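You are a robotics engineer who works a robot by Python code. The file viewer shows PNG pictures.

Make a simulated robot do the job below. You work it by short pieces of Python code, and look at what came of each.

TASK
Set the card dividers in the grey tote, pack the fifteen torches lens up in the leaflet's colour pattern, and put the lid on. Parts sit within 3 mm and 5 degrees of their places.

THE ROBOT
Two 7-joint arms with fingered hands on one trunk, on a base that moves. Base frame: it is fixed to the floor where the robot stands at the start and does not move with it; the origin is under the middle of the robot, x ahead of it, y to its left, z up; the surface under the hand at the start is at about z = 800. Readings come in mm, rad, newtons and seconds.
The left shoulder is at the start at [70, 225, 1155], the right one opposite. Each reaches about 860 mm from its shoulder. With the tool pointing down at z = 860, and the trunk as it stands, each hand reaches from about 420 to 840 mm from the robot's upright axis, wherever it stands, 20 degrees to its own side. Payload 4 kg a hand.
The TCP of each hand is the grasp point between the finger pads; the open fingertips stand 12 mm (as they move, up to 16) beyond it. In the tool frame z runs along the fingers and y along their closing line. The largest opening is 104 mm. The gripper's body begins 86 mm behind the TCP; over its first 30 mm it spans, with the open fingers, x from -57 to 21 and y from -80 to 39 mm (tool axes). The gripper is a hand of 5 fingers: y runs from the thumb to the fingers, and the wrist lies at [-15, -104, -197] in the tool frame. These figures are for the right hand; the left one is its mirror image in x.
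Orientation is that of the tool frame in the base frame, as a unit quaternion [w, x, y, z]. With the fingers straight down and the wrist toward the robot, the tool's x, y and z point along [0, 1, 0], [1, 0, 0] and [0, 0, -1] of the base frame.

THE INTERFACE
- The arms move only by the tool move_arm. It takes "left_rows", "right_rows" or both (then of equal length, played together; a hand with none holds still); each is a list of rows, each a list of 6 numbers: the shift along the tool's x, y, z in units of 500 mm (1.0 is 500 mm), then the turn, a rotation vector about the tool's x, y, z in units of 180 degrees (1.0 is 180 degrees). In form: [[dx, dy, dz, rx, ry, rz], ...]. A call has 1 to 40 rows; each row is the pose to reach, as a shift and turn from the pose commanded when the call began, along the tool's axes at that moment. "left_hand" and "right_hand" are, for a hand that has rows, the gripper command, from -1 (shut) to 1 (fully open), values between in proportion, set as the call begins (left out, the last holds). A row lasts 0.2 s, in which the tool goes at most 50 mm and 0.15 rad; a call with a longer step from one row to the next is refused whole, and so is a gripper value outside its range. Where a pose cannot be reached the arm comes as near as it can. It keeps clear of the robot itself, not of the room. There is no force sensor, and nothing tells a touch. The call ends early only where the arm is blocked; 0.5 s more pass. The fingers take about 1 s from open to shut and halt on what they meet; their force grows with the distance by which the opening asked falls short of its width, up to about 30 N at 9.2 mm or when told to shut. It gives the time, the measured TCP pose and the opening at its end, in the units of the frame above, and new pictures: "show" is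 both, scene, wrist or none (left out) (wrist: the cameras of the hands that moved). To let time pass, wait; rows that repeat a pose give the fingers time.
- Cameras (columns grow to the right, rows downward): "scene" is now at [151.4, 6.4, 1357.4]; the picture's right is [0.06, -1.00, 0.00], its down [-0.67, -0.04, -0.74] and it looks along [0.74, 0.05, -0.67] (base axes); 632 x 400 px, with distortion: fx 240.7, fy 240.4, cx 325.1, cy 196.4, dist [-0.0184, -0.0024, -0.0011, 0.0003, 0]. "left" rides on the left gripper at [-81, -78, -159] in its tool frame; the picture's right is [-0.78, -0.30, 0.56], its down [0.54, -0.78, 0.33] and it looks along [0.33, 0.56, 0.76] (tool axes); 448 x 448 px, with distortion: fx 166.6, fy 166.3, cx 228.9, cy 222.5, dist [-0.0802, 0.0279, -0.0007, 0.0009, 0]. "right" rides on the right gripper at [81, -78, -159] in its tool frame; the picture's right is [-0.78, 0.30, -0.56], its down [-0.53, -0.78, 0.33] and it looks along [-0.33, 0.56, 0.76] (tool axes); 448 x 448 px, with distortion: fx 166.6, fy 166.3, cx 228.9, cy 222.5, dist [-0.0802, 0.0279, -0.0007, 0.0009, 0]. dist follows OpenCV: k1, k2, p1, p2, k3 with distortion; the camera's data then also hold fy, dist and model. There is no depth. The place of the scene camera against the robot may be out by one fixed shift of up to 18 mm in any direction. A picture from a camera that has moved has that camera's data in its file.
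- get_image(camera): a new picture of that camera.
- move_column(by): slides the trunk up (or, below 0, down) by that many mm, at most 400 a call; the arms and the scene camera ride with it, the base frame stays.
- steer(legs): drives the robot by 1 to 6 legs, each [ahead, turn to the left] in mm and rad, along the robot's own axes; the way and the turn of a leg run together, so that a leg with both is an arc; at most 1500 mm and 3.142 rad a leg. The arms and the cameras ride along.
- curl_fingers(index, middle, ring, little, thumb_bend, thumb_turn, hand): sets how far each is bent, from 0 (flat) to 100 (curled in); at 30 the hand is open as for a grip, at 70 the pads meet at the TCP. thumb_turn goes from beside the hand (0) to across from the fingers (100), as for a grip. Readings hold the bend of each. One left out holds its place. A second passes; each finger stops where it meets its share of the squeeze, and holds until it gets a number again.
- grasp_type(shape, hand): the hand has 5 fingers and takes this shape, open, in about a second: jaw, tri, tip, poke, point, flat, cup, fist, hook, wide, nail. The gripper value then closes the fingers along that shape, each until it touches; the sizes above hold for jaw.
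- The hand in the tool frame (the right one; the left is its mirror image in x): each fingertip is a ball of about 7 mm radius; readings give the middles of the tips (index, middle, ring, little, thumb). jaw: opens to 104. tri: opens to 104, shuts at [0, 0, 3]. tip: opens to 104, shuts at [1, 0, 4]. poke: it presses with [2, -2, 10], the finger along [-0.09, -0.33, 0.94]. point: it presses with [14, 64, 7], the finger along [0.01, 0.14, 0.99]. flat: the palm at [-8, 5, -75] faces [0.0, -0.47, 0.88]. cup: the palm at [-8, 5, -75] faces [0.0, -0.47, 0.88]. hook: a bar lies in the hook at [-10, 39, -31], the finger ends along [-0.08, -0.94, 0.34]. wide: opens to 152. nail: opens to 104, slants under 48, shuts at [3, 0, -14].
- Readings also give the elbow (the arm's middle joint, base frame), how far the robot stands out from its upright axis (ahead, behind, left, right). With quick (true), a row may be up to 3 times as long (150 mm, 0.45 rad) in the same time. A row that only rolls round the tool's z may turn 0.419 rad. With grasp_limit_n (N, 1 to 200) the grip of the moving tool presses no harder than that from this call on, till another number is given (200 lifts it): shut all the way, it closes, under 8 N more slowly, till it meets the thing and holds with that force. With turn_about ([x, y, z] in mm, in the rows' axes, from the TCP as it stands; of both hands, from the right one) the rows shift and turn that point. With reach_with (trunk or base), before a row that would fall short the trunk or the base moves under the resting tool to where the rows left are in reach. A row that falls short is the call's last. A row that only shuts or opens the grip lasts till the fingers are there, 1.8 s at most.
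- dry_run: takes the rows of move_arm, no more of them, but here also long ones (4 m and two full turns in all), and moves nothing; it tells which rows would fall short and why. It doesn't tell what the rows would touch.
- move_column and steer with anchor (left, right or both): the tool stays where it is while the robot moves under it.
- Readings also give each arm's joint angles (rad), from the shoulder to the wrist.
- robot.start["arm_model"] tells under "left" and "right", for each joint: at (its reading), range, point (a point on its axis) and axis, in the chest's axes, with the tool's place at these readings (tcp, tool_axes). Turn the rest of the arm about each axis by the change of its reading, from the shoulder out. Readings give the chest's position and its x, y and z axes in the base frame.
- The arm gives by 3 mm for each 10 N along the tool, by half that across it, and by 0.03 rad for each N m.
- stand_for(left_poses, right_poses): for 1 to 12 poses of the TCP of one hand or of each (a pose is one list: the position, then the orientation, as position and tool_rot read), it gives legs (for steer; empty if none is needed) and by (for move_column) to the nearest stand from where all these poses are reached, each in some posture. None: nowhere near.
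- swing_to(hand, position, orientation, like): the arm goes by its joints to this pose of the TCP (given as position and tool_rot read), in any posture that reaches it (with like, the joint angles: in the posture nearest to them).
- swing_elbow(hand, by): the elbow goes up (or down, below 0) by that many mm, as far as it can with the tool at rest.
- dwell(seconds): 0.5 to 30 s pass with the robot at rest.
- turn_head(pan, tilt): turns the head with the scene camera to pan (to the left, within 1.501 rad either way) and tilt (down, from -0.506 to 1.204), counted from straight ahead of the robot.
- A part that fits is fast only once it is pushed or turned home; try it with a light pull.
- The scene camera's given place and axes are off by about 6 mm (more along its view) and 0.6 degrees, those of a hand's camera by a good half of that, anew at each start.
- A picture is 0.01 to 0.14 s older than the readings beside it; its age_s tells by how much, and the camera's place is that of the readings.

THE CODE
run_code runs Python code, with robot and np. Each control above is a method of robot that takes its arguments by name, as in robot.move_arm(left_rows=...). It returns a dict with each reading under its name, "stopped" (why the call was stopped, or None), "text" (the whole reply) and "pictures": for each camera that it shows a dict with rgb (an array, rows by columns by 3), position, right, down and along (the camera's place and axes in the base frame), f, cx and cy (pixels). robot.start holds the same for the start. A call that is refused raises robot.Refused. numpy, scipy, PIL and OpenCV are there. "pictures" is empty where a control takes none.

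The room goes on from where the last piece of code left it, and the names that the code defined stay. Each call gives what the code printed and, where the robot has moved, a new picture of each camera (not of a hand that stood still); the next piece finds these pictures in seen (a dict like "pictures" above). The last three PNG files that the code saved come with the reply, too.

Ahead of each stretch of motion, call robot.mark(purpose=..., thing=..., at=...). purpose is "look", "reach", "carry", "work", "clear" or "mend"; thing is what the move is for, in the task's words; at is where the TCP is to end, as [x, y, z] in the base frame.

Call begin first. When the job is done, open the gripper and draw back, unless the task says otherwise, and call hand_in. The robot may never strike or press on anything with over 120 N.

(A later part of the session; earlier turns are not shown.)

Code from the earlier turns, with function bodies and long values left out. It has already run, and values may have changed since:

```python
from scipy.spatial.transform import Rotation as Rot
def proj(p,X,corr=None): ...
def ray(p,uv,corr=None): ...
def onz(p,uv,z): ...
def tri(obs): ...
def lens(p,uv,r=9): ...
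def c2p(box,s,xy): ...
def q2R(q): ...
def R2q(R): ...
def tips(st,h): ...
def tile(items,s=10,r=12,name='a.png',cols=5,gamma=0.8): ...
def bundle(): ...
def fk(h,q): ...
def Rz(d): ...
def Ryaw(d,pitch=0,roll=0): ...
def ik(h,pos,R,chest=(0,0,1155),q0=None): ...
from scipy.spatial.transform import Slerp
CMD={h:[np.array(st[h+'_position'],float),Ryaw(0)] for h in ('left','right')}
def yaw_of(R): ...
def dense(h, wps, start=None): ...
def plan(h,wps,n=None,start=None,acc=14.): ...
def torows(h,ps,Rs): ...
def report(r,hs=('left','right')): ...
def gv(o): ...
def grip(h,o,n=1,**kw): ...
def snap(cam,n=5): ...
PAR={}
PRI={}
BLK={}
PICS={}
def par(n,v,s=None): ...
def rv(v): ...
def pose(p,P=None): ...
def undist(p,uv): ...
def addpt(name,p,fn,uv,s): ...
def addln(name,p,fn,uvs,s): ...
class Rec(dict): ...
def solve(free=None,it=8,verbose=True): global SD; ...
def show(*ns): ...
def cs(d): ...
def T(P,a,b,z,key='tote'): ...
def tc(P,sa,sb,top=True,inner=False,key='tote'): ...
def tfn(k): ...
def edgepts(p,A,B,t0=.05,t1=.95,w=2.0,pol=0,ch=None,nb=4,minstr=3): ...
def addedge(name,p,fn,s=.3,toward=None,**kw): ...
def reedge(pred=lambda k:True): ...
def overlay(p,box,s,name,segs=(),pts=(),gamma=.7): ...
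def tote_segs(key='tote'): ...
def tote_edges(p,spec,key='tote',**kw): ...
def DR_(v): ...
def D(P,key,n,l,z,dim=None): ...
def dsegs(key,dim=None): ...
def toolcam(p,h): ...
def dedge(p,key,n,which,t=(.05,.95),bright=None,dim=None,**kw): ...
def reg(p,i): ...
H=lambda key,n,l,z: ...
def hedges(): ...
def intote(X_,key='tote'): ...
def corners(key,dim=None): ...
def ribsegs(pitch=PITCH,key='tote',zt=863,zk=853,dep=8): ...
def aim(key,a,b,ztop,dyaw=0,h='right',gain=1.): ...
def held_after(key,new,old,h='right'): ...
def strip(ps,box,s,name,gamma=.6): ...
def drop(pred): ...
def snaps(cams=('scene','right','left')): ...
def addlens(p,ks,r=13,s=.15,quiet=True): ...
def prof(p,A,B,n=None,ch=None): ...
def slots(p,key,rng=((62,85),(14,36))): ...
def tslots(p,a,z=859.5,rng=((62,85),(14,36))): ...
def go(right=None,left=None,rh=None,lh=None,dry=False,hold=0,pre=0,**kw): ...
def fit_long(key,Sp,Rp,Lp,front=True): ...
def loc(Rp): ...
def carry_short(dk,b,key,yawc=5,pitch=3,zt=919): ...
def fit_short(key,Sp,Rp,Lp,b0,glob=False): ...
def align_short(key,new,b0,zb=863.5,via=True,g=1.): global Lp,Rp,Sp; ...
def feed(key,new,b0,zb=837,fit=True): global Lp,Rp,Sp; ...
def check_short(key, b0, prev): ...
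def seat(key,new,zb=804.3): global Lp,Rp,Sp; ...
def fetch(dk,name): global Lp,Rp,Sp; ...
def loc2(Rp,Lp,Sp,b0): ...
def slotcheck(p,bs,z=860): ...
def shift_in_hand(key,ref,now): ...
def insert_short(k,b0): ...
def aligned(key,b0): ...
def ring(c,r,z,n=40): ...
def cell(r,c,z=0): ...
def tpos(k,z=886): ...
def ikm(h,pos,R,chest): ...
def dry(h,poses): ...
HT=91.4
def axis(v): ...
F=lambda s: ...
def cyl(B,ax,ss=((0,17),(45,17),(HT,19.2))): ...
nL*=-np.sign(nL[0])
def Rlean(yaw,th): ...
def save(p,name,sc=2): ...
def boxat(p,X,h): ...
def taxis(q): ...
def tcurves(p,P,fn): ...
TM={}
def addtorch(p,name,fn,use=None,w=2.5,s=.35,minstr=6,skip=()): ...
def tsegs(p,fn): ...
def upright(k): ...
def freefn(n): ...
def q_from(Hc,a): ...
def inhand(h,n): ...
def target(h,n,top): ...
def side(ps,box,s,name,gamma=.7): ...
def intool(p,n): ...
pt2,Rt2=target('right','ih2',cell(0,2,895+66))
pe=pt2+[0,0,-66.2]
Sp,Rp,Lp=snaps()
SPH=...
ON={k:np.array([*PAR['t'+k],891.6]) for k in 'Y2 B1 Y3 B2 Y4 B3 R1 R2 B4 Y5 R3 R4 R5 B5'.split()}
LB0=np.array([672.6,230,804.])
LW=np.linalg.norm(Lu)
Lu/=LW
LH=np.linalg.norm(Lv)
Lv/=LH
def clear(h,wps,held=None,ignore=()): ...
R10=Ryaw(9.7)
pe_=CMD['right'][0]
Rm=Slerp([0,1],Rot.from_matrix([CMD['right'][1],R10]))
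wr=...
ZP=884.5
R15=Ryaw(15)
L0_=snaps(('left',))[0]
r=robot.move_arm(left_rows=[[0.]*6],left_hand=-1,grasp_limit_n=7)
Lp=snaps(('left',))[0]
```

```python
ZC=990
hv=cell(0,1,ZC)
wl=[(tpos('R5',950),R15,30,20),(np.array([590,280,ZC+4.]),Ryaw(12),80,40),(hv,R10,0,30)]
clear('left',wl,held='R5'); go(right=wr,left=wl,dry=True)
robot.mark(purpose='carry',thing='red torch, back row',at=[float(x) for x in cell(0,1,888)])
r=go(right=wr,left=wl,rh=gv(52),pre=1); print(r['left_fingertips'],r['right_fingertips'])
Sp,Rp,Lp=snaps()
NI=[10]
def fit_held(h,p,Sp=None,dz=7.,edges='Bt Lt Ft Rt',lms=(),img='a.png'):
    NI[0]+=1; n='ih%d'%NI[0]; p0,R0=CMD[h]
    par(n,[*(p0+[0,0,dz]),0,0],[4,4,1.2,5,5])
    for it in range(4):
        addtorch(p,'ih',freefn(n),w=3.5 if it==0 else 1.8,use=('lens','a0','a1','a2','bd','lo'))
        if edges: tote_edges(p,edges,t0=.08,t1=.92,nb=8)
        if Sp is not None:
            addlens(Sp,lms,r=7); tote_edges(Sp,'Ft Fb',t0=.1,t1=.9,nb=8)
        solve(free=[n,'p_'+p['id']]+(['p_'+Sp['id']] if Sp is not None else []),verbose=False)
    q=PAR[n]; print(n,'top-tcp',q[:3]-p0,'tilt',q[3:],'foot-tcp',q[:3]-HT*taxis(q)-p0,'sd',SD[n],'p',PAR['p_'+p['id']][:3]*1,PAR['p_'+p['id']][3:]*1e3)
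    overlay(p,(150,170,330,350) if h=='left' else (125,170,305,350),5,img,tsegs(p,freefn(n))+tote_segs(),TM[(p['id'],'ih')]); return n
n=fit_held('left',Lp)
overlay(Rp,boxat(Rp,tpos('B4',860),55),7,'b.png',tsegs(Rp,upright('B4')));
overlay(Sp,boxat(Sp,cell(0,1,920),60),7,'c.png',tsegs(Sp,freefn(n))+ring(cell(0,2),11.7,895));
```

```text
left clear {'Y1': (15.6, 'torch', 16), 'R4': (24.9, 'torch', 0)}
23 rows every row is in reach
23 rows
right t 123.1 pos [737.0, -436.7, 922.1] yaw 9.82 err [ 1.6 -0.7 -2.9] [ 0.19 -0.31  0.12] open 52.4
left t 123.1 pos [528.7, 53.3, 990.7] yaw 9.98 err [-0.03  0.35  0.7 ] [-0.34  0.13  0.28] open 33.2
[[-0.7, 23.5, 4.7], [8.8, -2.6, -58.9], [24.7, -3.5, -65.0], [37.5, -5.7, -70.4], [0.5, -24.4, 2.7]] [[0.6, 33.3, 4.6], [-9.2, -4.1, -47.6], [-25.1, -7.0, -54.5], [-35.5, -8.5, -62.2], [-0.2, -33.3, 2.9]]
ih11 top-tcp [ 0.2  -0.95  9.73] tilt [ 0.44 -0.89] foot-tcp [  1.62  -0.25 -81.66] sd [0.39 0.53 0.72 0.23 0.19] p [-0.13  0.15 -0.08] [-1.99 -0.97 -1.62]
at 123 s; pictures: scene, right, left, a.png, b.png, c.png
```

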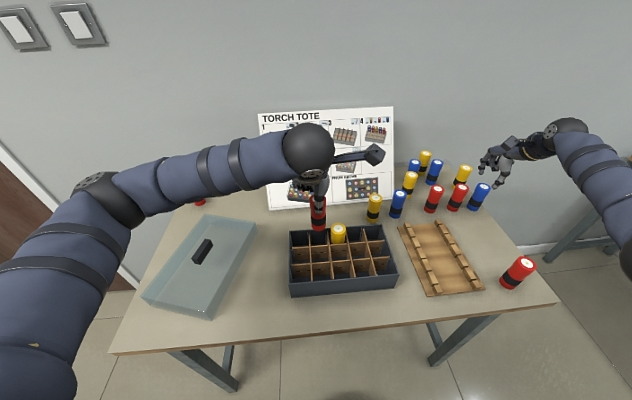

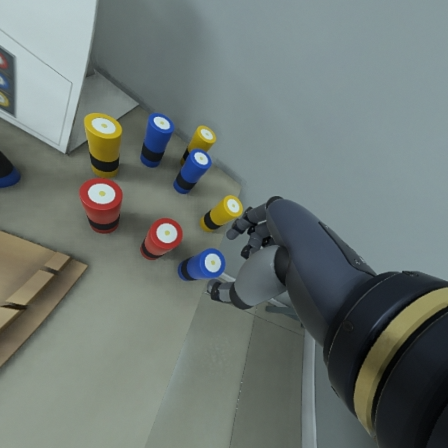

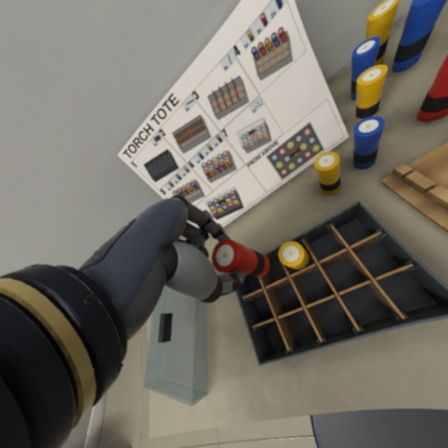

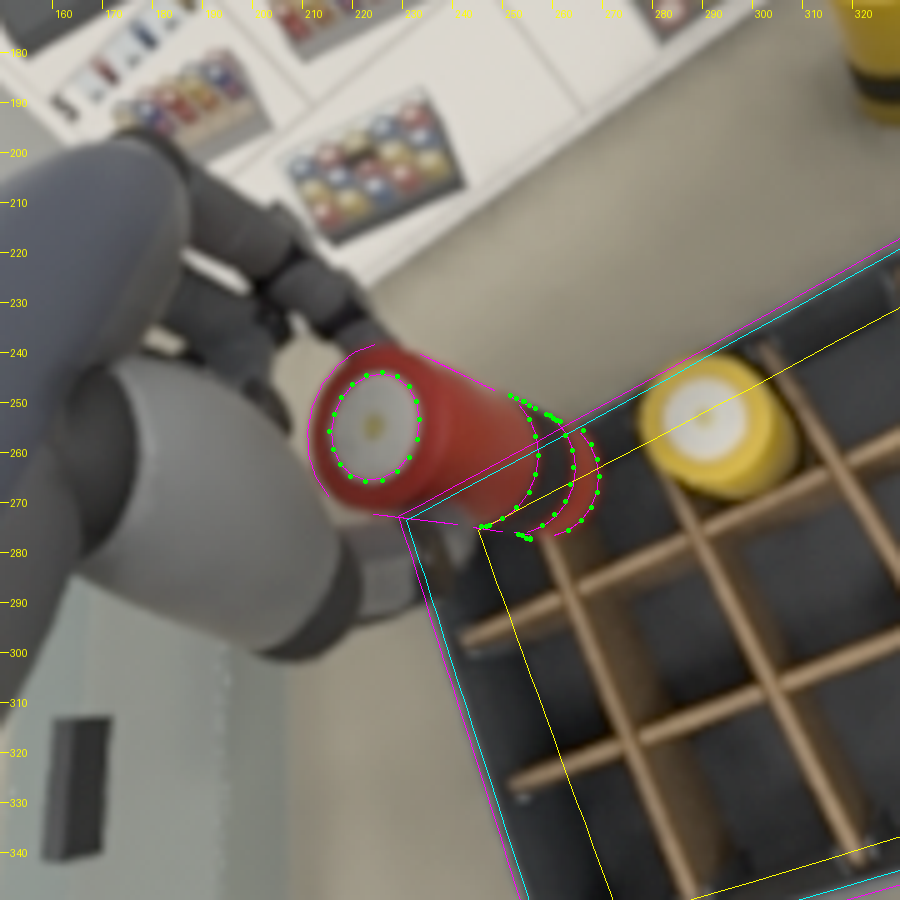

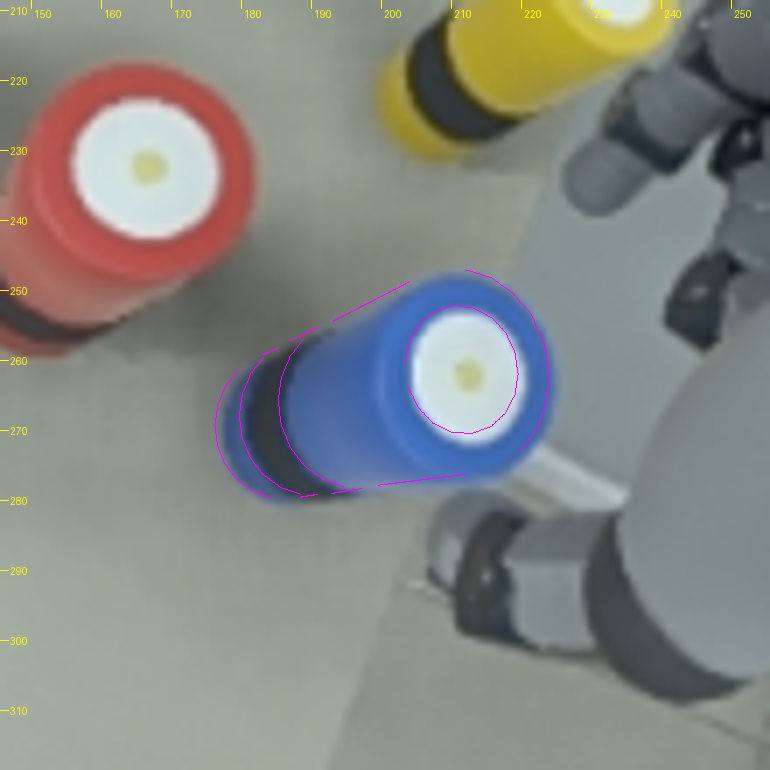

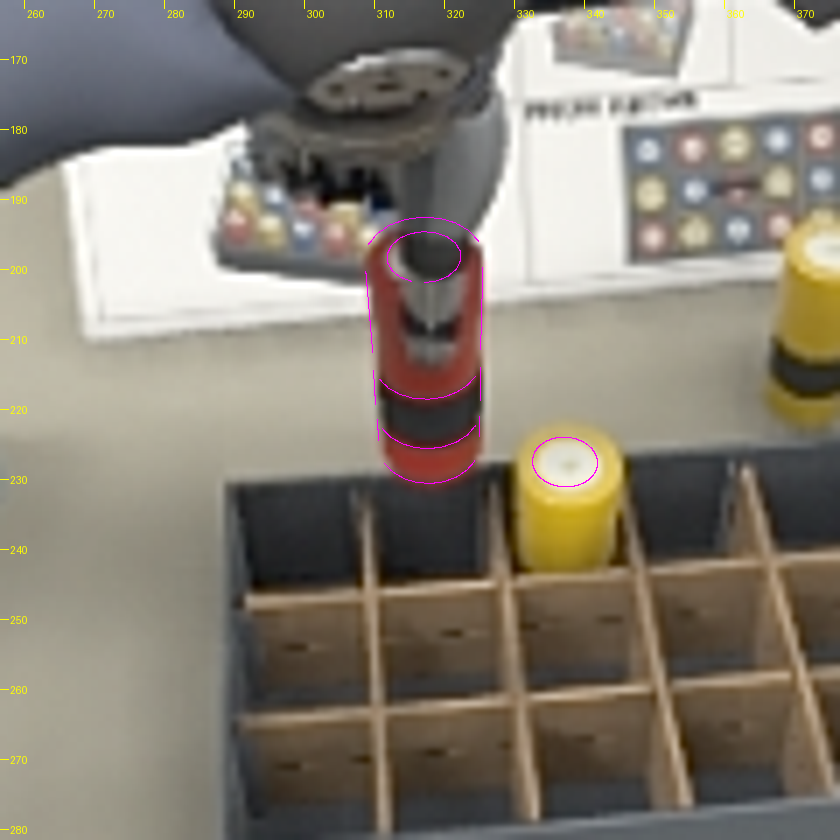

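```python
def true_tcp(p):
    h=p['cam']; t,R=pose(p); c=PAR['c_'+h]
    # reading's tool pose -> nominal camera; same rigid link applied to the fitted camera
    t0=np.array(p['position'])+p['R']@c[:3]; R0=p['R']@rv(c[3:])
    dR=R@R0.T; pos=np.array(p['st'][h+'_position']); return t+dR@(pos-t0), dR@q2R(p['st'][h+'_tool_rot'])
def table_keys(): return [k for k in ON if k not in PLACED]
PLACED={'Y1':(0,2)}
def fit_pick(h,p,k,img='b.png'):
    PRI['p_'+p['id']][1][:3]=1.3
    ks=[j for j in table_keys() if j not in HELD.values()]
    for it in range(3):
        for j in ks:
            u=proj(p,tpos(j,891.6)); t,R=pose(p)
            if (tpos(j)-t)@R[:,2]>50 and 20<u[0]<428 and 20<u[1]<428 and np.linalg.norm(tpos(j)-t)<420 and not hidden(p,u):
                addtorch(p,j,upright(j),w=3 if it==0 else 1.8,use=('lens',) if j!=k else ('lens','a1','a2'),s=.4,minstr=12)
        solve(free=['p_'+p['id'],'t'+k],verbose=False)
    tp,Rp_=true_tcp(p); e=tp-CMD[h][0]
    print(k,'at',PAR['t'+k],'true tcp-cmd',e,'rot',np.degrees(Rot.from_matrix(Rp_@CMD[h][1].T).as_rotvec()),'torch-tcp',PAR['t'+k]-tp[:2], 'seen',[b[1] for b in BLK if b[0]==p['id']])
    if img: overlay(p,boxat(p,tpos(k,860),70),5,img,tsegs(p,upright(k)),TM[(p['id'],k)])
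    return e
def hidden(p,u):
    x=u[0] if p['cam']=='right' else 457-u[0]
    return x>222 and u[1]>185 and not(x<240 and u[1]<212)
HELD={'left':'R5'}
print(PAR['tB4']); e=fit_pick('right',Rp,'B4')
par('zP',[895.],[1.])
def placed(k): return lambda P:(np.array([*P['P'+k],P['zP'][0]]),np.array([0,0,1.]))
def cellerr(k): 
    d=cs(PAR['tote'][2]).T@np.array([*(PAR['P'+k]-cell(*PLACED[k])[:2]),0]); return np.round(d[:2],1)
def fit_placed(ps,ks):
    for k in ks:
        if 'P'+k not in PAR: par('P'+k,cell(*PLACED[k])[:2],[4,4])
    for it in range(3):
        for p in ps:
            for k in ks:
                if p['cam']=='scene':
                    g_=proj(p,placed(k)(PAR)[0]); q=lens(p,g_,8)
                    if q is not None and np.linalg.norm(q-g_)<2.5: addpt('P'+k,p,lambda P,k=k:placed(k)(P)[0],q,.15)
                elif not hidden(p,proj(p,placed(k)(PAR)[0])): addtorch(p,'P'+k,placed(k),w=3 if it==0 else 1.8,use=('lens',),s=.4,minstr=12)
        solve(free=['P'+k for k in ks]+['zP']+['p_'+p['id'] for p in ps],verbose=False)
    print({k:cellerr(k) for k in ks},'zP',PAR['zP'],SD['zP'])
addlens(Sp,['Y2','B1','R1','R2','R3','B4'],r=7); tote_edges(Sp,'Ft Fb Lt',t0=.1,t1=.9,nb=8)
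fit_placed([Lp,Sp],['Y1'])
PRI[n][0][2]=ZC+7.5; PRI[n][1][2]=.4; solve(free=[n],verbose=False); q=PAR[n]; print(q[:3]-hv,q[3:],q[:3]-HT*taxis(q)-hv, true_tcp(Lp)[0]-hv)
```

```text
[ 735.4 -436. ]
B4 at [ 735.65 -436.32] true tcp-cmd [ 1.9   0.88 -2.66] rot [ 0.17 -0.44  0.08] torch-tcp [-1.64 -1.2 ] seen ['Y3:', 'B2:', 'Y4:', 'B3:', 'R1:', 'R2:', 'B4:', 'Y5:']
{'Y1': array([-2. , -1.1])} zP [895.33] [0.68]
[0.82 0.02 8.07] [ 0.08 -0.7 ] [  1.94   0.15 -83.33] [-0.51  0.71  0.74]
at 123 s; pictures: b.png
```

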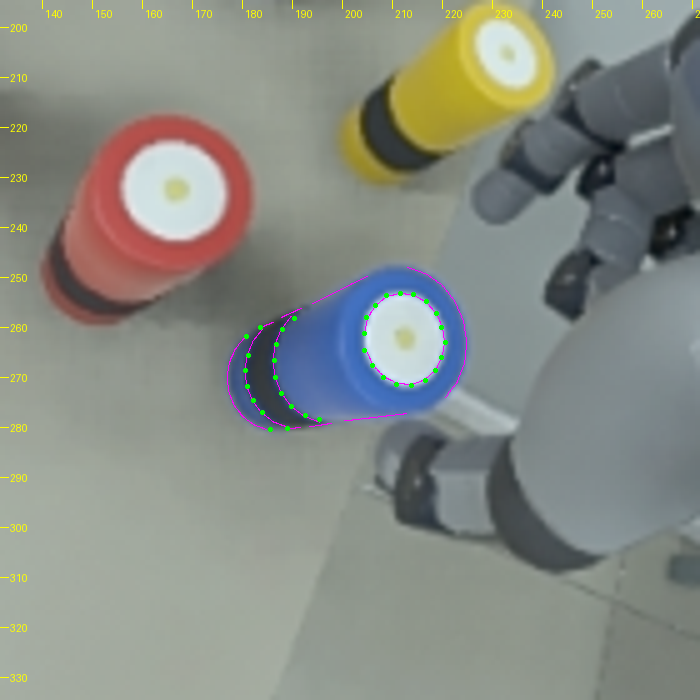

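```python
def place_pose(h,n,rc,wfoot=.5,ztop=895.0):
    q=PAR[n]; p0,R0=CMD[h]; top=q[:3]; foot=top-HT*taxis(q); m=wfoot*foot+(1-wfoot)*top
    c=cell(*rc); return p0+[c[0]-m[0],c[1]-m[1],ztop-top[2]]
def down_wps(h,pe):
    p0,R0=CMD[h]; return [(np.array([pe[0],pe[1],p0[2]-22]),R0,8,16),(pe+[0,0,12],R0,0,20),(pe,R0,0,7)]
pl=place_pose('left',n,(0,1)); pk=tpos('B4',ZP)-e; print(pl,pk)
robot.mark(purpose='carry',thing='red torch into the back row; right hand to the blue torch',at=[float(x) for x in pl])
r=go(left=down_wps('left',pl),right=[(pk+[0,0,20],R10,5,12),(pk,R10,0,12)]); print(r['left_fingertips'])
Sp,Rp,Lp=snaps()
par('chk',[*cell(0,1,895.2),0,0])
overlay(Lp,(170,190,330,330),5,'a.png',tsegs(Lp,freefn('chk'))+tote_segs());overlay(Rp,boxat(Rp,tpos('B4',860),55),7,'b.png',tsegs(Rp,upright('B4')));
```

```text
[527.35  52.86 886.93] [ 733.75 -437.2   887.16]
8 rows
right t 125.2 pos [734.1, -437.4, 886.7] yaw 9.73 err [ 0.35 -0.2  -0.46] [0.06 0.25 0.03] open 52.4
left t 125.2 pos [527.8, 53.9, 887.7] yaw 9.98 err [0.45 1.04 0.77] [-0.34  0.13  0.28] open 33.2
[[-0.7, 23.5, 4.7], [8.8, -2.6, -58.9], [24.7, -3.5, -65.0], [37.5, -5.7, -70.4], [0.5, -24.4, 2.7]]
at 125 s; pictures: scene, right, left, a.png, b.png
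```

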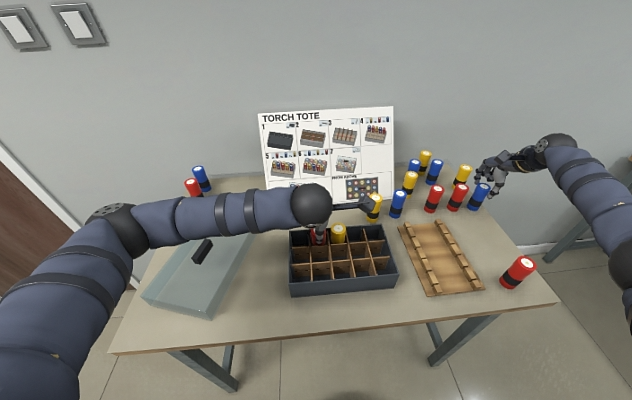

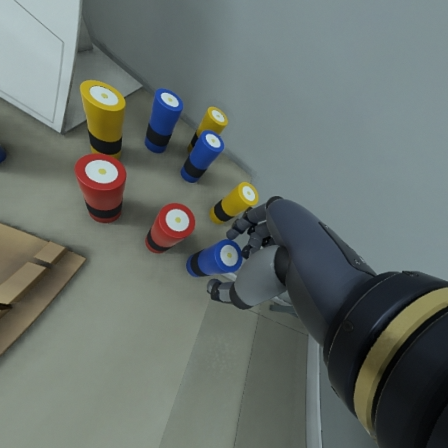

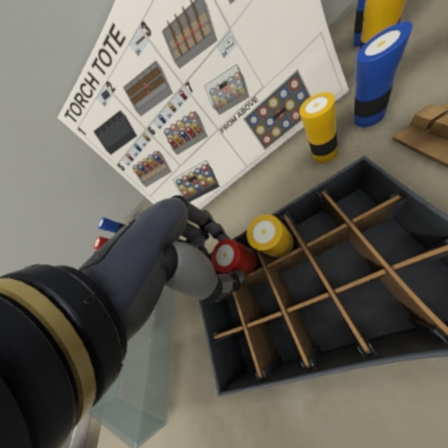

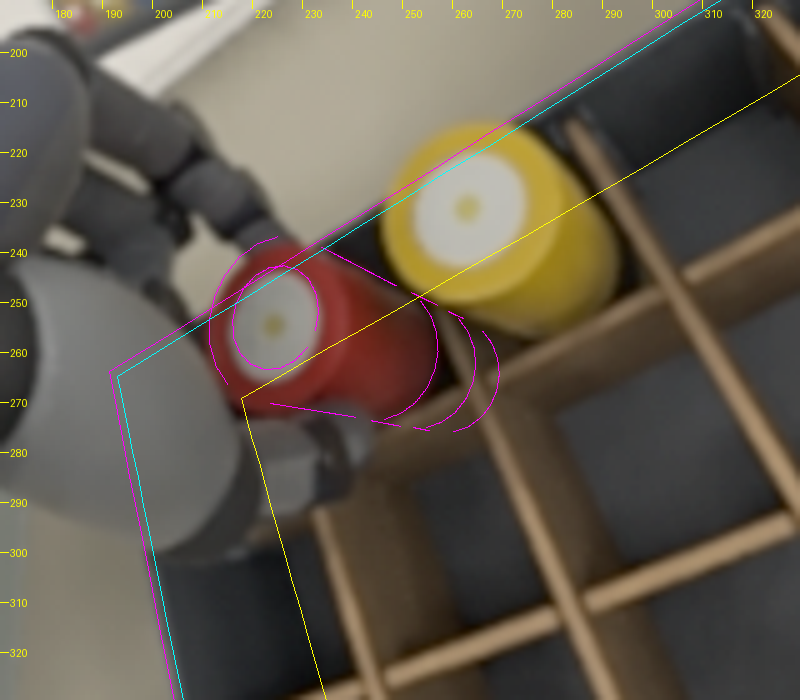

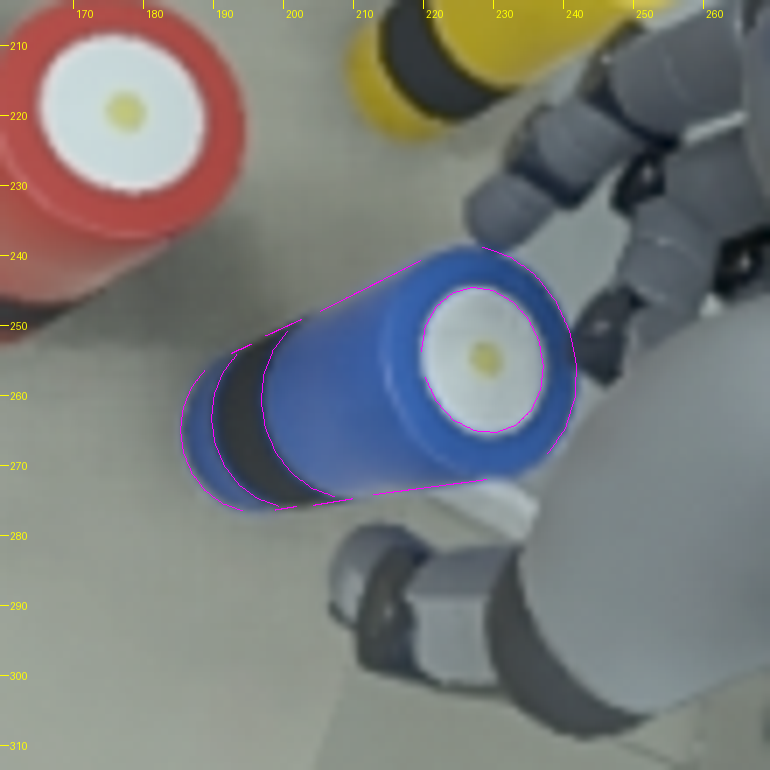

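```python
PLACED['R5']=(0,1); HELD={}; ON['R5']=cell(0,1,895)
tote_edges(Lp,'Bt Ft Rt Lt',t0=.08,t1=.92,nb=8); addlens(Lp,['Y2','B1'],r=22); solve(free=['p_'+Lp['id']],verbose=False); tote_edges(Lp,'Bt Ft Rt Lt',t0=.08,t1=.92,nb=8)
def hidden(p,u):
    x=u[0] if p['cam']=='right' else 457-u[0]
    return (x>238 and u[1]>185) or (x>205 and 275<u[1]<312) or (x>225 and 205<u[1]<240)
fit_placed([Lp],['Y1','R5']); print(true_tcp(Lp)[0]-CMD['left'][0])
def drop_key(k):
    for b in [b for b in BLK if b[1] in(k,k+':')]: BLK.pop(b)
drop_key('PR5')
robot.mark(purpose='reach',thing='blue torch; left hand lets go of the red one',at=[float(x) for x in CMD['right'][0]])
r=robot.move_arm(left_rows=[[0.]*6],right_rows=[[0.]*6],left_hand=gv(52),right_hand=-1,grasp_limit_n=7); report(r); print(r['right_fingertips'],r['left_fingertips'])
Sp,Rp,Lp=snaps()
tote_edges(Lp,'Bt Ft Rt Lt',t0=.08,t1=.92,nb=8); addlens(Lp,['Y2','B1'],r=22); solve(free=['p_'+Lp['id']],verbose=False); tote_edges(Lp,'Bt Ft Rt Lt',t0=.08,t1=.92,nb=8)
fit_placed([Lp],['Y1','R5'])
overlay(Lp,(170,190,330,330),5,'a.png',tsegs(Lp,freefn('chk'))+tote_segs());overlay(Rp,boxat(Rp,tpos('B4',860),55),7,'b.png',tsegs(Rp,upright('B4')));
```

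```text
{'Y1': array([-2.4, -1.2]), 'R5': array([-2.6,  0.1])} zP [896.45] [0.51]
[0.5  1.34 0.38]
left t 126.7 pos [527.8, 53.7, 887.7] yaw 9.98 err [0.45 0.84 0.77] [-0.34  0.13  0.28] open 51.0
right t 126.7 pos [734.0, -437.7, 886.4] yaw 9.73 err [ 0.25 -0.5  -0.76] [0.06 0.25 0.03] open 31.4
[[0.0, 20.3, 4.2], [-8.9, -3.9, -52.2], [-24.6, -7.2, -60.3], [-35.5, -8.1, -65.7], [-0.2, -25.9, 3.3]] [[0.7, 33.1, 4.0], [9.0, -4.1, -47.9], [25.3, -7.4, -57.2], [36.4, -8.0, -63.5], [0.3, -33.8, 2.2]]
{'Y1': array([-2.4, -1.2]), 'R5': array([-2. ,  0.1])} zP [896.68] [0.46]
at 127 s; pictures: scene, right, left, a.png, b.png
```

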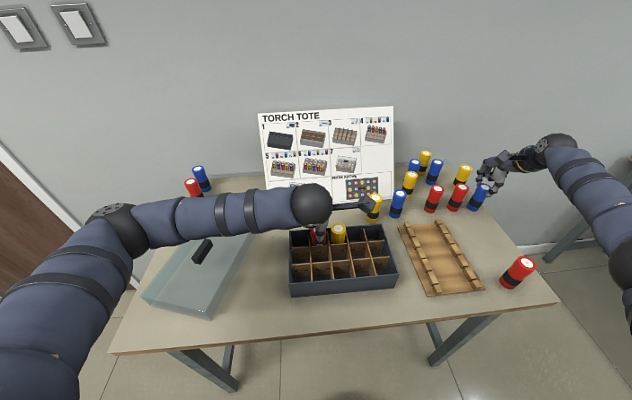

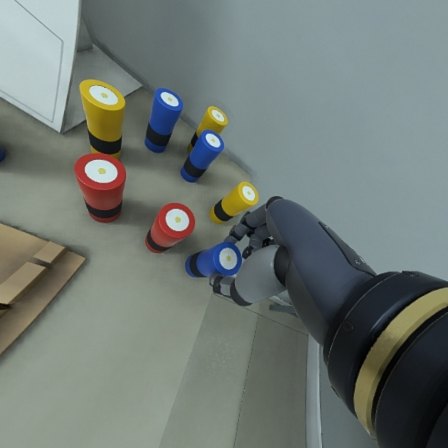

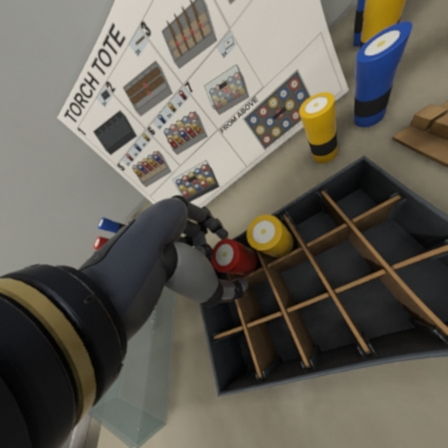

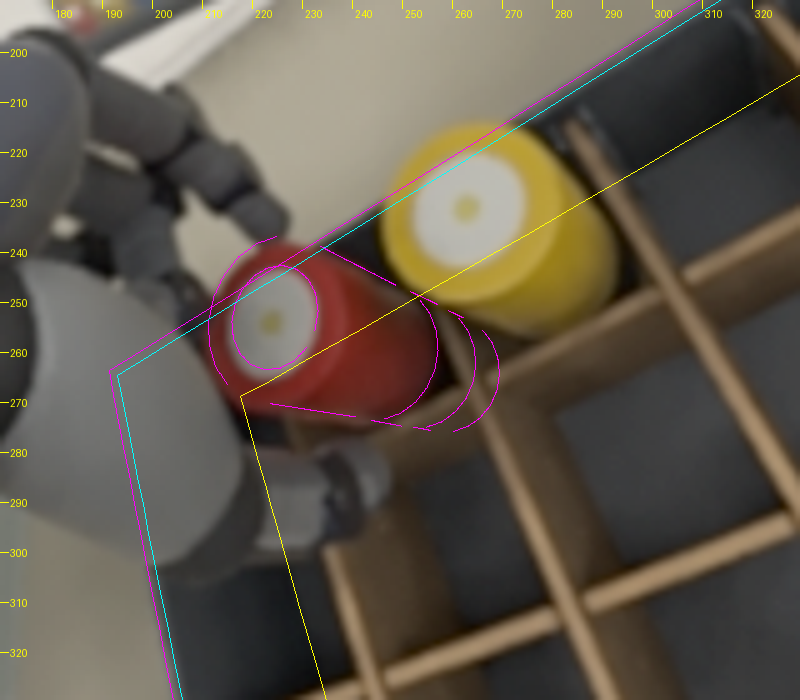

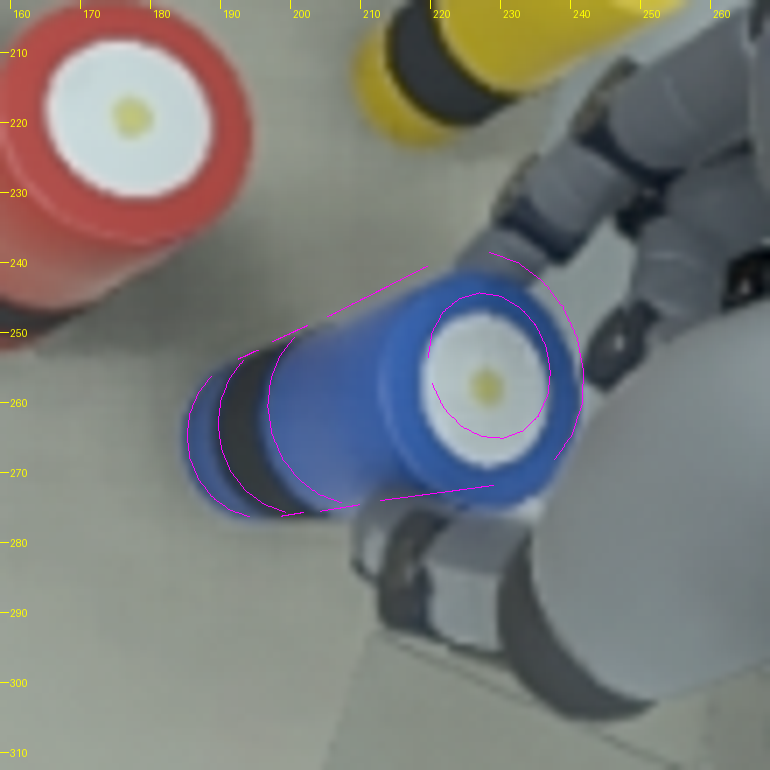

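```python
HELD={'right':'B4'}
YO=2.2
def pickpos(k,R,z): return tpos(k,z)+R[:,1]*YO*np.array([1,1,0])
R30=Ryaw(30)
pl=CMD['left'][0]; pr=CMD['right'][0]
wl=[(pl+[0,0,62],R10,28,18),(np.array([625,300,965.]),Ryaw(20),80,42),(pickpos('B5',R30,958),R30,28,35),(pickpos('B5',R30,925),R30,0,18)]
hv=cell(0,3,ZC)
wr=[(pr+[-8,0,ZC+8-pr[2]],R10,28,24),(hv,R10,0,40)]
clear('left',wl); clear('right',wr,held='B4'); go(right=wr,left=wl,dry=True)
print(dry('left',[(pickpos('B5',R30,925),R30),(pickpos('B5',R30,884),R30),(pickpos('B5',R30,995),R30)])[0])
```

```text
left clear {'R5': (5.1, 's0', 0), 'B5': (25.2, 's1', 18)}
right clear {'Y1': (15.6, 'torch', 16), 'R2': (19.9, 'torch', 6), 'R1': (23.8, 'torch', 8)}
19 rows every row is in reach
every row is in reach
at 127 s; pictures: scene
```

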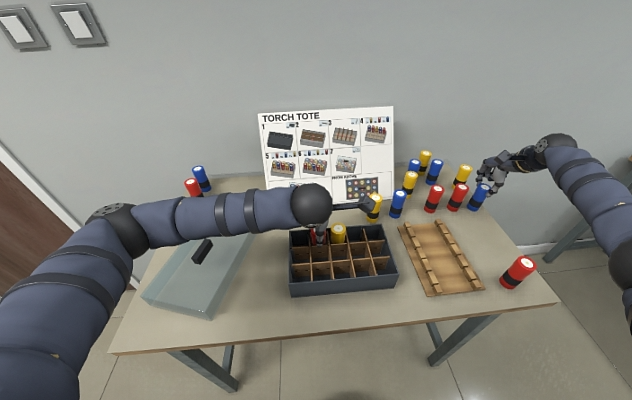

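```python
def fit_held(h,p,dz,edges='Bt Lt Ft Rt',img='a.png',lms=()):
    NI[0]+=1; n='ih%d'%NI[0]; p0,R0=CMD[h]; PRI['p_'+p['id']][1][:3]=1.1
    par(n,[*(p0+[0,0,dz]-R0[:,1]*2),0,0],[4,4,.8,5,5])
    for it in range(4):
        addtorch(p,'ih',freefn(n),w=3.5 if it==0 else 1.8,use=('lens','a0','a1','a2','bd','lo'))
        if edges: tote_edges(p,edges,t0=.08,t1=.92,nb=8)
        for j in lms: addtorch(p,j,upright(j),w=2.5 if it==0 else 1.8,use=('lens',),s=.5,minstr=12)
        solve(free=[n,'p_'+p['id']],verbose=False)
        PRI[n][0][2]=true_tcp(p)[0][2]+dz; PRI[n][1][2]=.5
    q=PAR[n]; print(n,'top-cmd',q[:3]-p0,'tilt',q[3:],'foot-cmd',q[:3]-HT*taxis(q)-p0,'tcp-cmd',true_tcp(p)[0]-p0)
    overlay(p,(170,170,350,350) if h=='left' else (105,170,285,350),5,img,tsegs(p,freefn(n))+tote_segs(),TM[(p['id'],'ih')]); return n
robot.mark(purpose='carry',thing='blue torch, back row',at=[float(x) for x in cell(0,3,888)])
r=go(right=wr,left=wl); print(r['left_fingertips'],r['right_fingertips'])
Sp,Rp,Lp=snaps()
n=fit_held('right',Rp,891.6-886.6+.4)
addlens(Sp,['R3','R4'],r=7); tote_edges(Sp,'Ft Fb Lt',t0=.1,t1=.9,nb=8)
fit_placed([Rp,Sp],['Y1','R5'])
e=fit_pick('left',Lp,'B5')
```

```text
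19 rows
right t 131.1 pos [545.1, -43.5, 989.0] yaw 9.73 err [-0.12  0.15 -1.  ] [0.06 0.25 0.03] open 31.3
left t 131.1 pos [767.6, 485.9, 924.6] yaw 29.90 err [ 1.19  0.87 -0.4 ] [ 0.1  -0.06 -0.1 ] open 51.5
[[0.7, 33.1, 4.0], [9.0, -4.1, -47.9], [25.4, -7.1, -55.0], [37.2, -9.3, -60.7], [0.3, -33.8, 2.2]] [[0.0, 20.3, 4.2], [-8.1, -3.0, -59.1], [-25.0, -3.1, -65.2], [-37.2, -5.3, -69.7], [0.6, -26.6, 2.9]]
ih12 top-cmd [-0.97 -0.38  3.59] tilt [ 1.32 -1.54] foot-cmd [  1.49   1.72 -87.75] tcp-cmd [-0.98 -0.11 -2.26]
{'Y1': array([-2.2, -1.1]), 'R5': array([-1.7,  0.5])} zP [896.13] [0.28]
B5 at [764.48 483.92] true tcp-cmd [-0.27  0.54 -0.21] rot [ 0.05 -0.02 -0.09] torch-tcp [-1.65 -1.65] seen ['R4:', 'B5:']
at 131 s; pictures: scene, right, left, a.png, b.png
```

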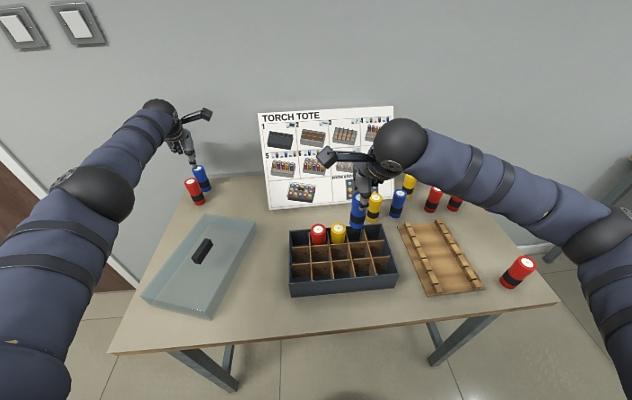

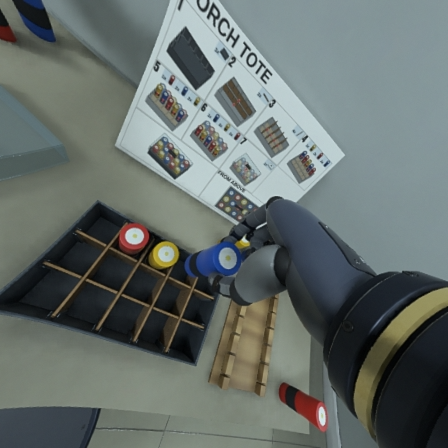

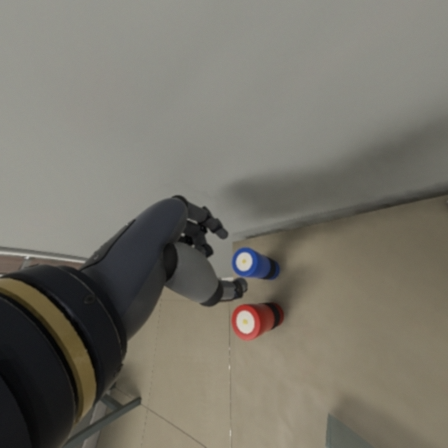

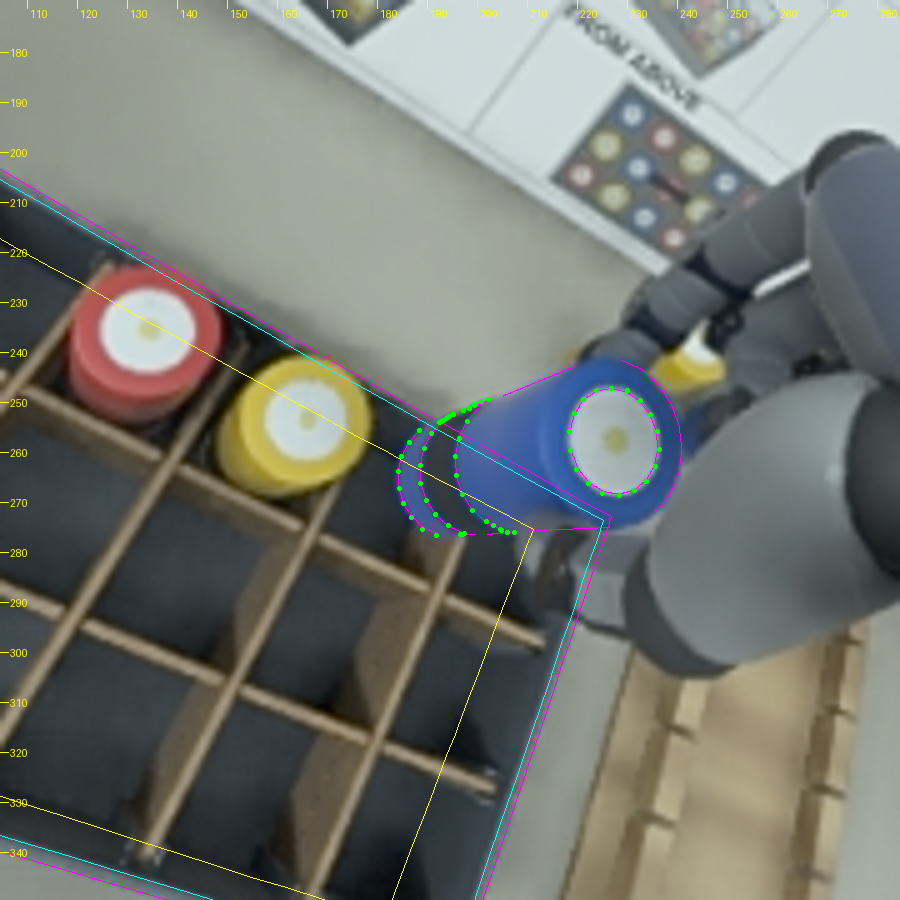

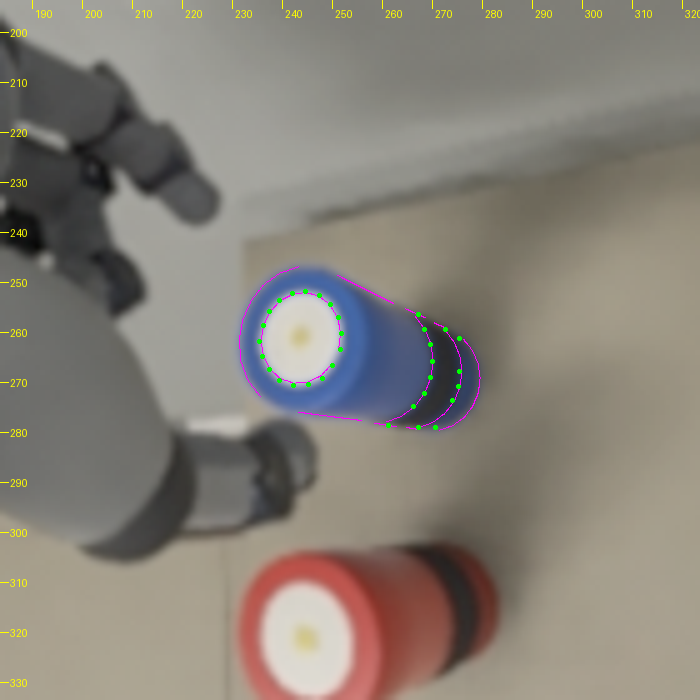

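```python
ZTOP=896.0
def down_wps(h,pe,Rn):
    p0,R0=CMD[h]; return [(np.array([pe[0],pe[1],p0[2]-20]),Rn,8,16),(pe,Rn,0,20)]
pe,Rn=target('right',n,cell(0,3,ZTOP+5)); pk=pickpos('B5',R30,ZP); print(pe,pk)
clear('left',[(pk,R30,0,12)])
robot.mark(purpose='carry',thing='blue torch into the back row; left hand to the other blue torch',at=[float(x) for x in pe-[0,0,5]])
r=go(right=down_wps('right',pe,Rn),left=[(pk,R30,0,12)])
Sp,Rp,Lp=snaps()
def fit_low(h,p,n0,k,others=(),edges='Bt Lt Ft Rt',img='a.png',lms=(),Ht=None):
    NI[0]+=1; n='ih%d'%NI[0]; p0,R0=CMD[h]; PRI['p_'+p['id']][1][:3]=1.1
    # the torch keeps its place in the camera's frame
    c0,a0=intool(*n0); t,R=pose(p); par(n,q_from(t+R@c0,R@a0),[3,3,3,3,3])
    def link(P):
        t,R=pose(p,P); return np.concatenate([(R.T@(P[n][:3]-t)-c0)[2:]/.4,(R.T@taxis(P[n])-a0)/.004])
    BLK[(p['id'],'link')]=(link,1.)
    for it in range(3):
        addtorch(p,'ih',freefn(n),w=2.5 if it==0 else 1.8,use=('lens',))
        if edges: tote_edges(p,edges,t0=.08,t1=.92,nb=8)
        for j in lms: addtorch(p,j,upright(j),w=2.5 if it==0 else 1.8,use=('lens',),s=.5,minstr=12)
        for j in others:
            if not hidden(p,proj(p,placed(j)(PAR)[0])): addtorch(p,'P'+j,placed(j),w=2.5 if it==0 else 1.8,use=('lens',),s=.4,minstr=12)
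        solve(free=[n,'p_'+p['id'],'zP']+['P'+j for j in others],verbose=False)
    q=PAR[n]; c=cell(*k); print(n,'top-cell',q[:3]-c,'tilt',q[3:],'foot-cell',q[:3]-HT*taxis(q)-c,{j:cellerr(j) for j in others},PAR['zP'],'p',PAR['p_'+p['id']][:3])
    overlay(p,(170,150,390,370) if h=='left' else (65,150,285,370),4,img,tsegs(p,freefn(n))+tote_segs(),TM[(p['id'],'ih')]); return n
n2=fit_low('right',Rp,(PICS[list(PICS)[-5]],n),(0,3),['Y1','R5'])
overlay(Lp,boxat(Lp,tpos('B5',860),55),7,'b.png',tsegs(Lp,upright('B5')));
```

```text
[546.1  -43.35 897.38] [766.39 485.02 884.5 ]
left clear {'B5': (5.3, 's1', 2), 'R4': (8.7, 's7', 3)}
6 rows
right t 132.8 pos [546.1, -42.2, 897.4] yaw 9.80 err [0.   1.15 0.02] [ 0.05 -0.02  0.12] open 31.3
left t 132.8 pos [765.1, 484.5, 884.0] yaw 29.90 err [-1.29 -0.52 -0.5 ] [ 0.1  -0.06 -0.1 ] open 51.5
ih13 top-cell [  0.17  -0.12 902.29] tilt [-0.04 -0.31] foot-cell [  0.66  -0.18 810.89] {'Y1': array([-2.3, -1.1]), 'R5': array([-1.7,  0.5])} [896.21] p [-0.98  0.41  0.59]
at 133 s; pictures: scene, right, left, a.png, b.png
```

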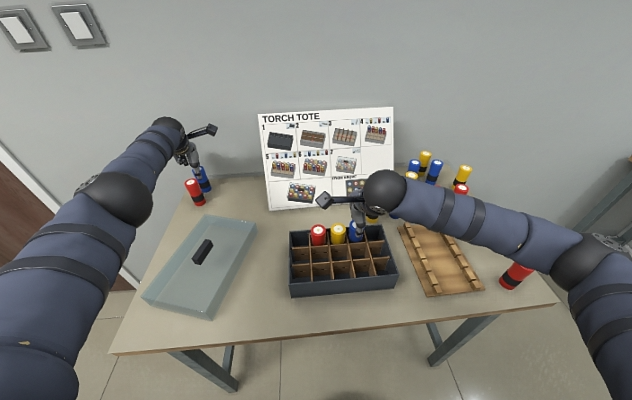

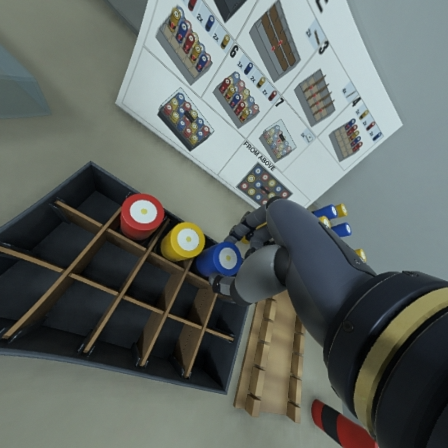

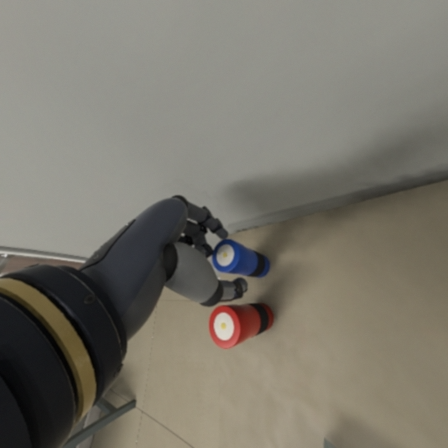

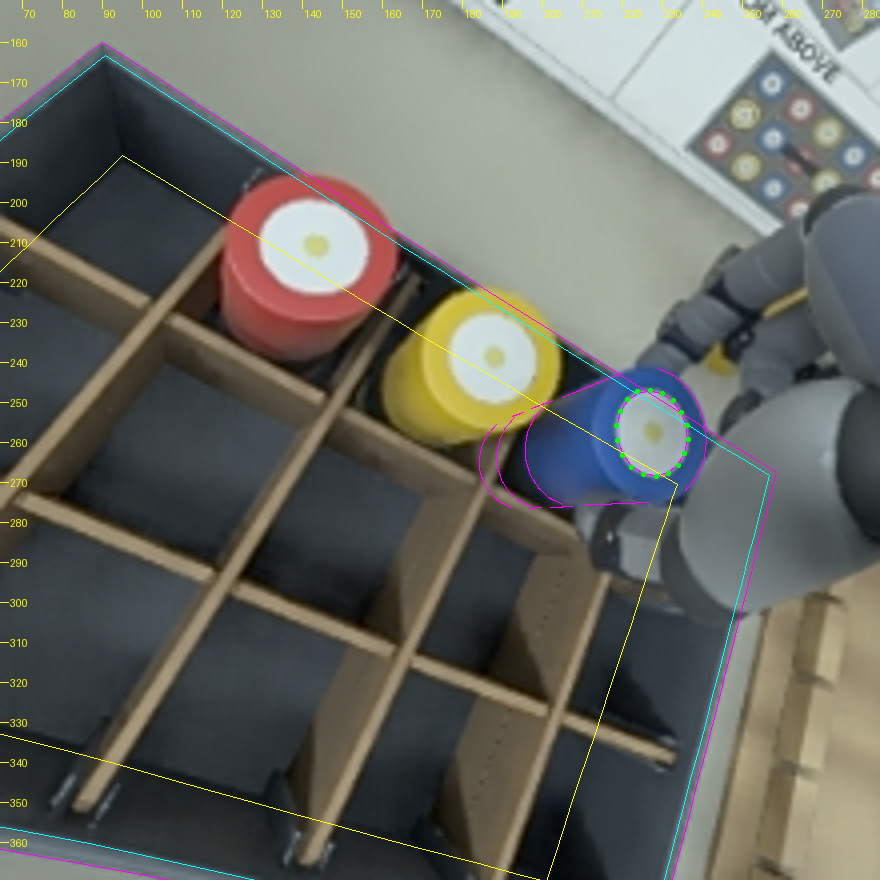

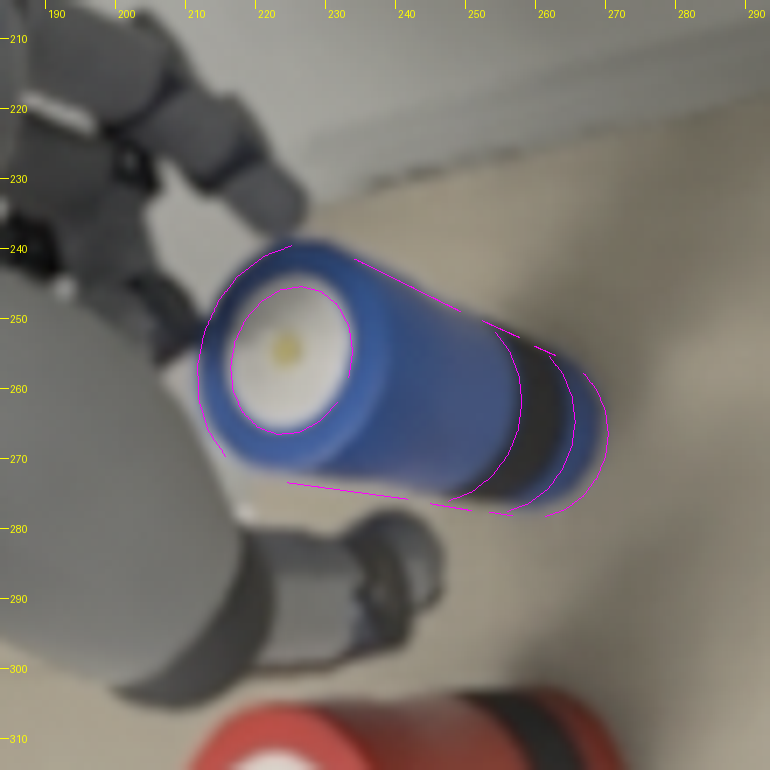

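```python
def setdown(h,n2,rc,other=None,wfoot=.7):
    pe=place_pose(h,n2,rc,wfoot,ZTOP); p0,R0=CMD[h]
    rows=torows(h,[p0+(pe-p0)*[.85,.85,.55],pe],[R0,R0]); a={h+'_rows':rows}
    if other: a.update({other+'_rows':[[0.]*6]*3,other+'_hand':-1,'grasp_limit_n':7}); a[h+'_rows']=rows+[rows[-1]]
    r=robot.move_arm(**a); CMD[h]=[pe,R0]; report(r,[h]+([other] if other else [])); print('moved',pe-p0)
    if other: print(r[other+'_fingertips'][0],r[other+'_fingertips'][4])
    return r
r=setdown('right',n2,(0,3),'left')
Sp,Rp,Lp=snaps()
n3=fit_low('right',Rp,(PICS[list(PICS)[-5]],n2),(0,3),['Y1','R5'])
overlay(Lp,boxat(Lp,tpos('B5',860),55),7,'b.png',tsegs(Lp,upright('B5')));
print(robot.get_image(camera='left').get('left_opening'))
```

```text
right t 133.9 pos [547.6, -41.7, 890.8] yaw 9.73 err [ 2.01  1.49 -0.29] [ 0.05 -0.02  0.04] open 31.3
left t 133.9 pos [764.9, 484.6, 883.9] yaw 29.90 err [-1.49 -0.42 -0.6 ] [ 0.1  -0.06 -0.1 ] open 33.7
moved [-0.51  0.16 -6.29]
[-0.8, 22.1, 4.1] [-0.1, -25.6, 3.2]
ih14 top-cell [ -0.71   0.53 896.53] tilt [-0.09 -0.39] foot-cell [ -0.09   0.38 805.13] {'Y1': array([-2.3, -1.1]), 'R5': array([-1.7,  0.5])} [896.23] p [-0.35  0.45  0.53]
None
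at 134 s; pictures: scene, right, left, a.png, b.png
```

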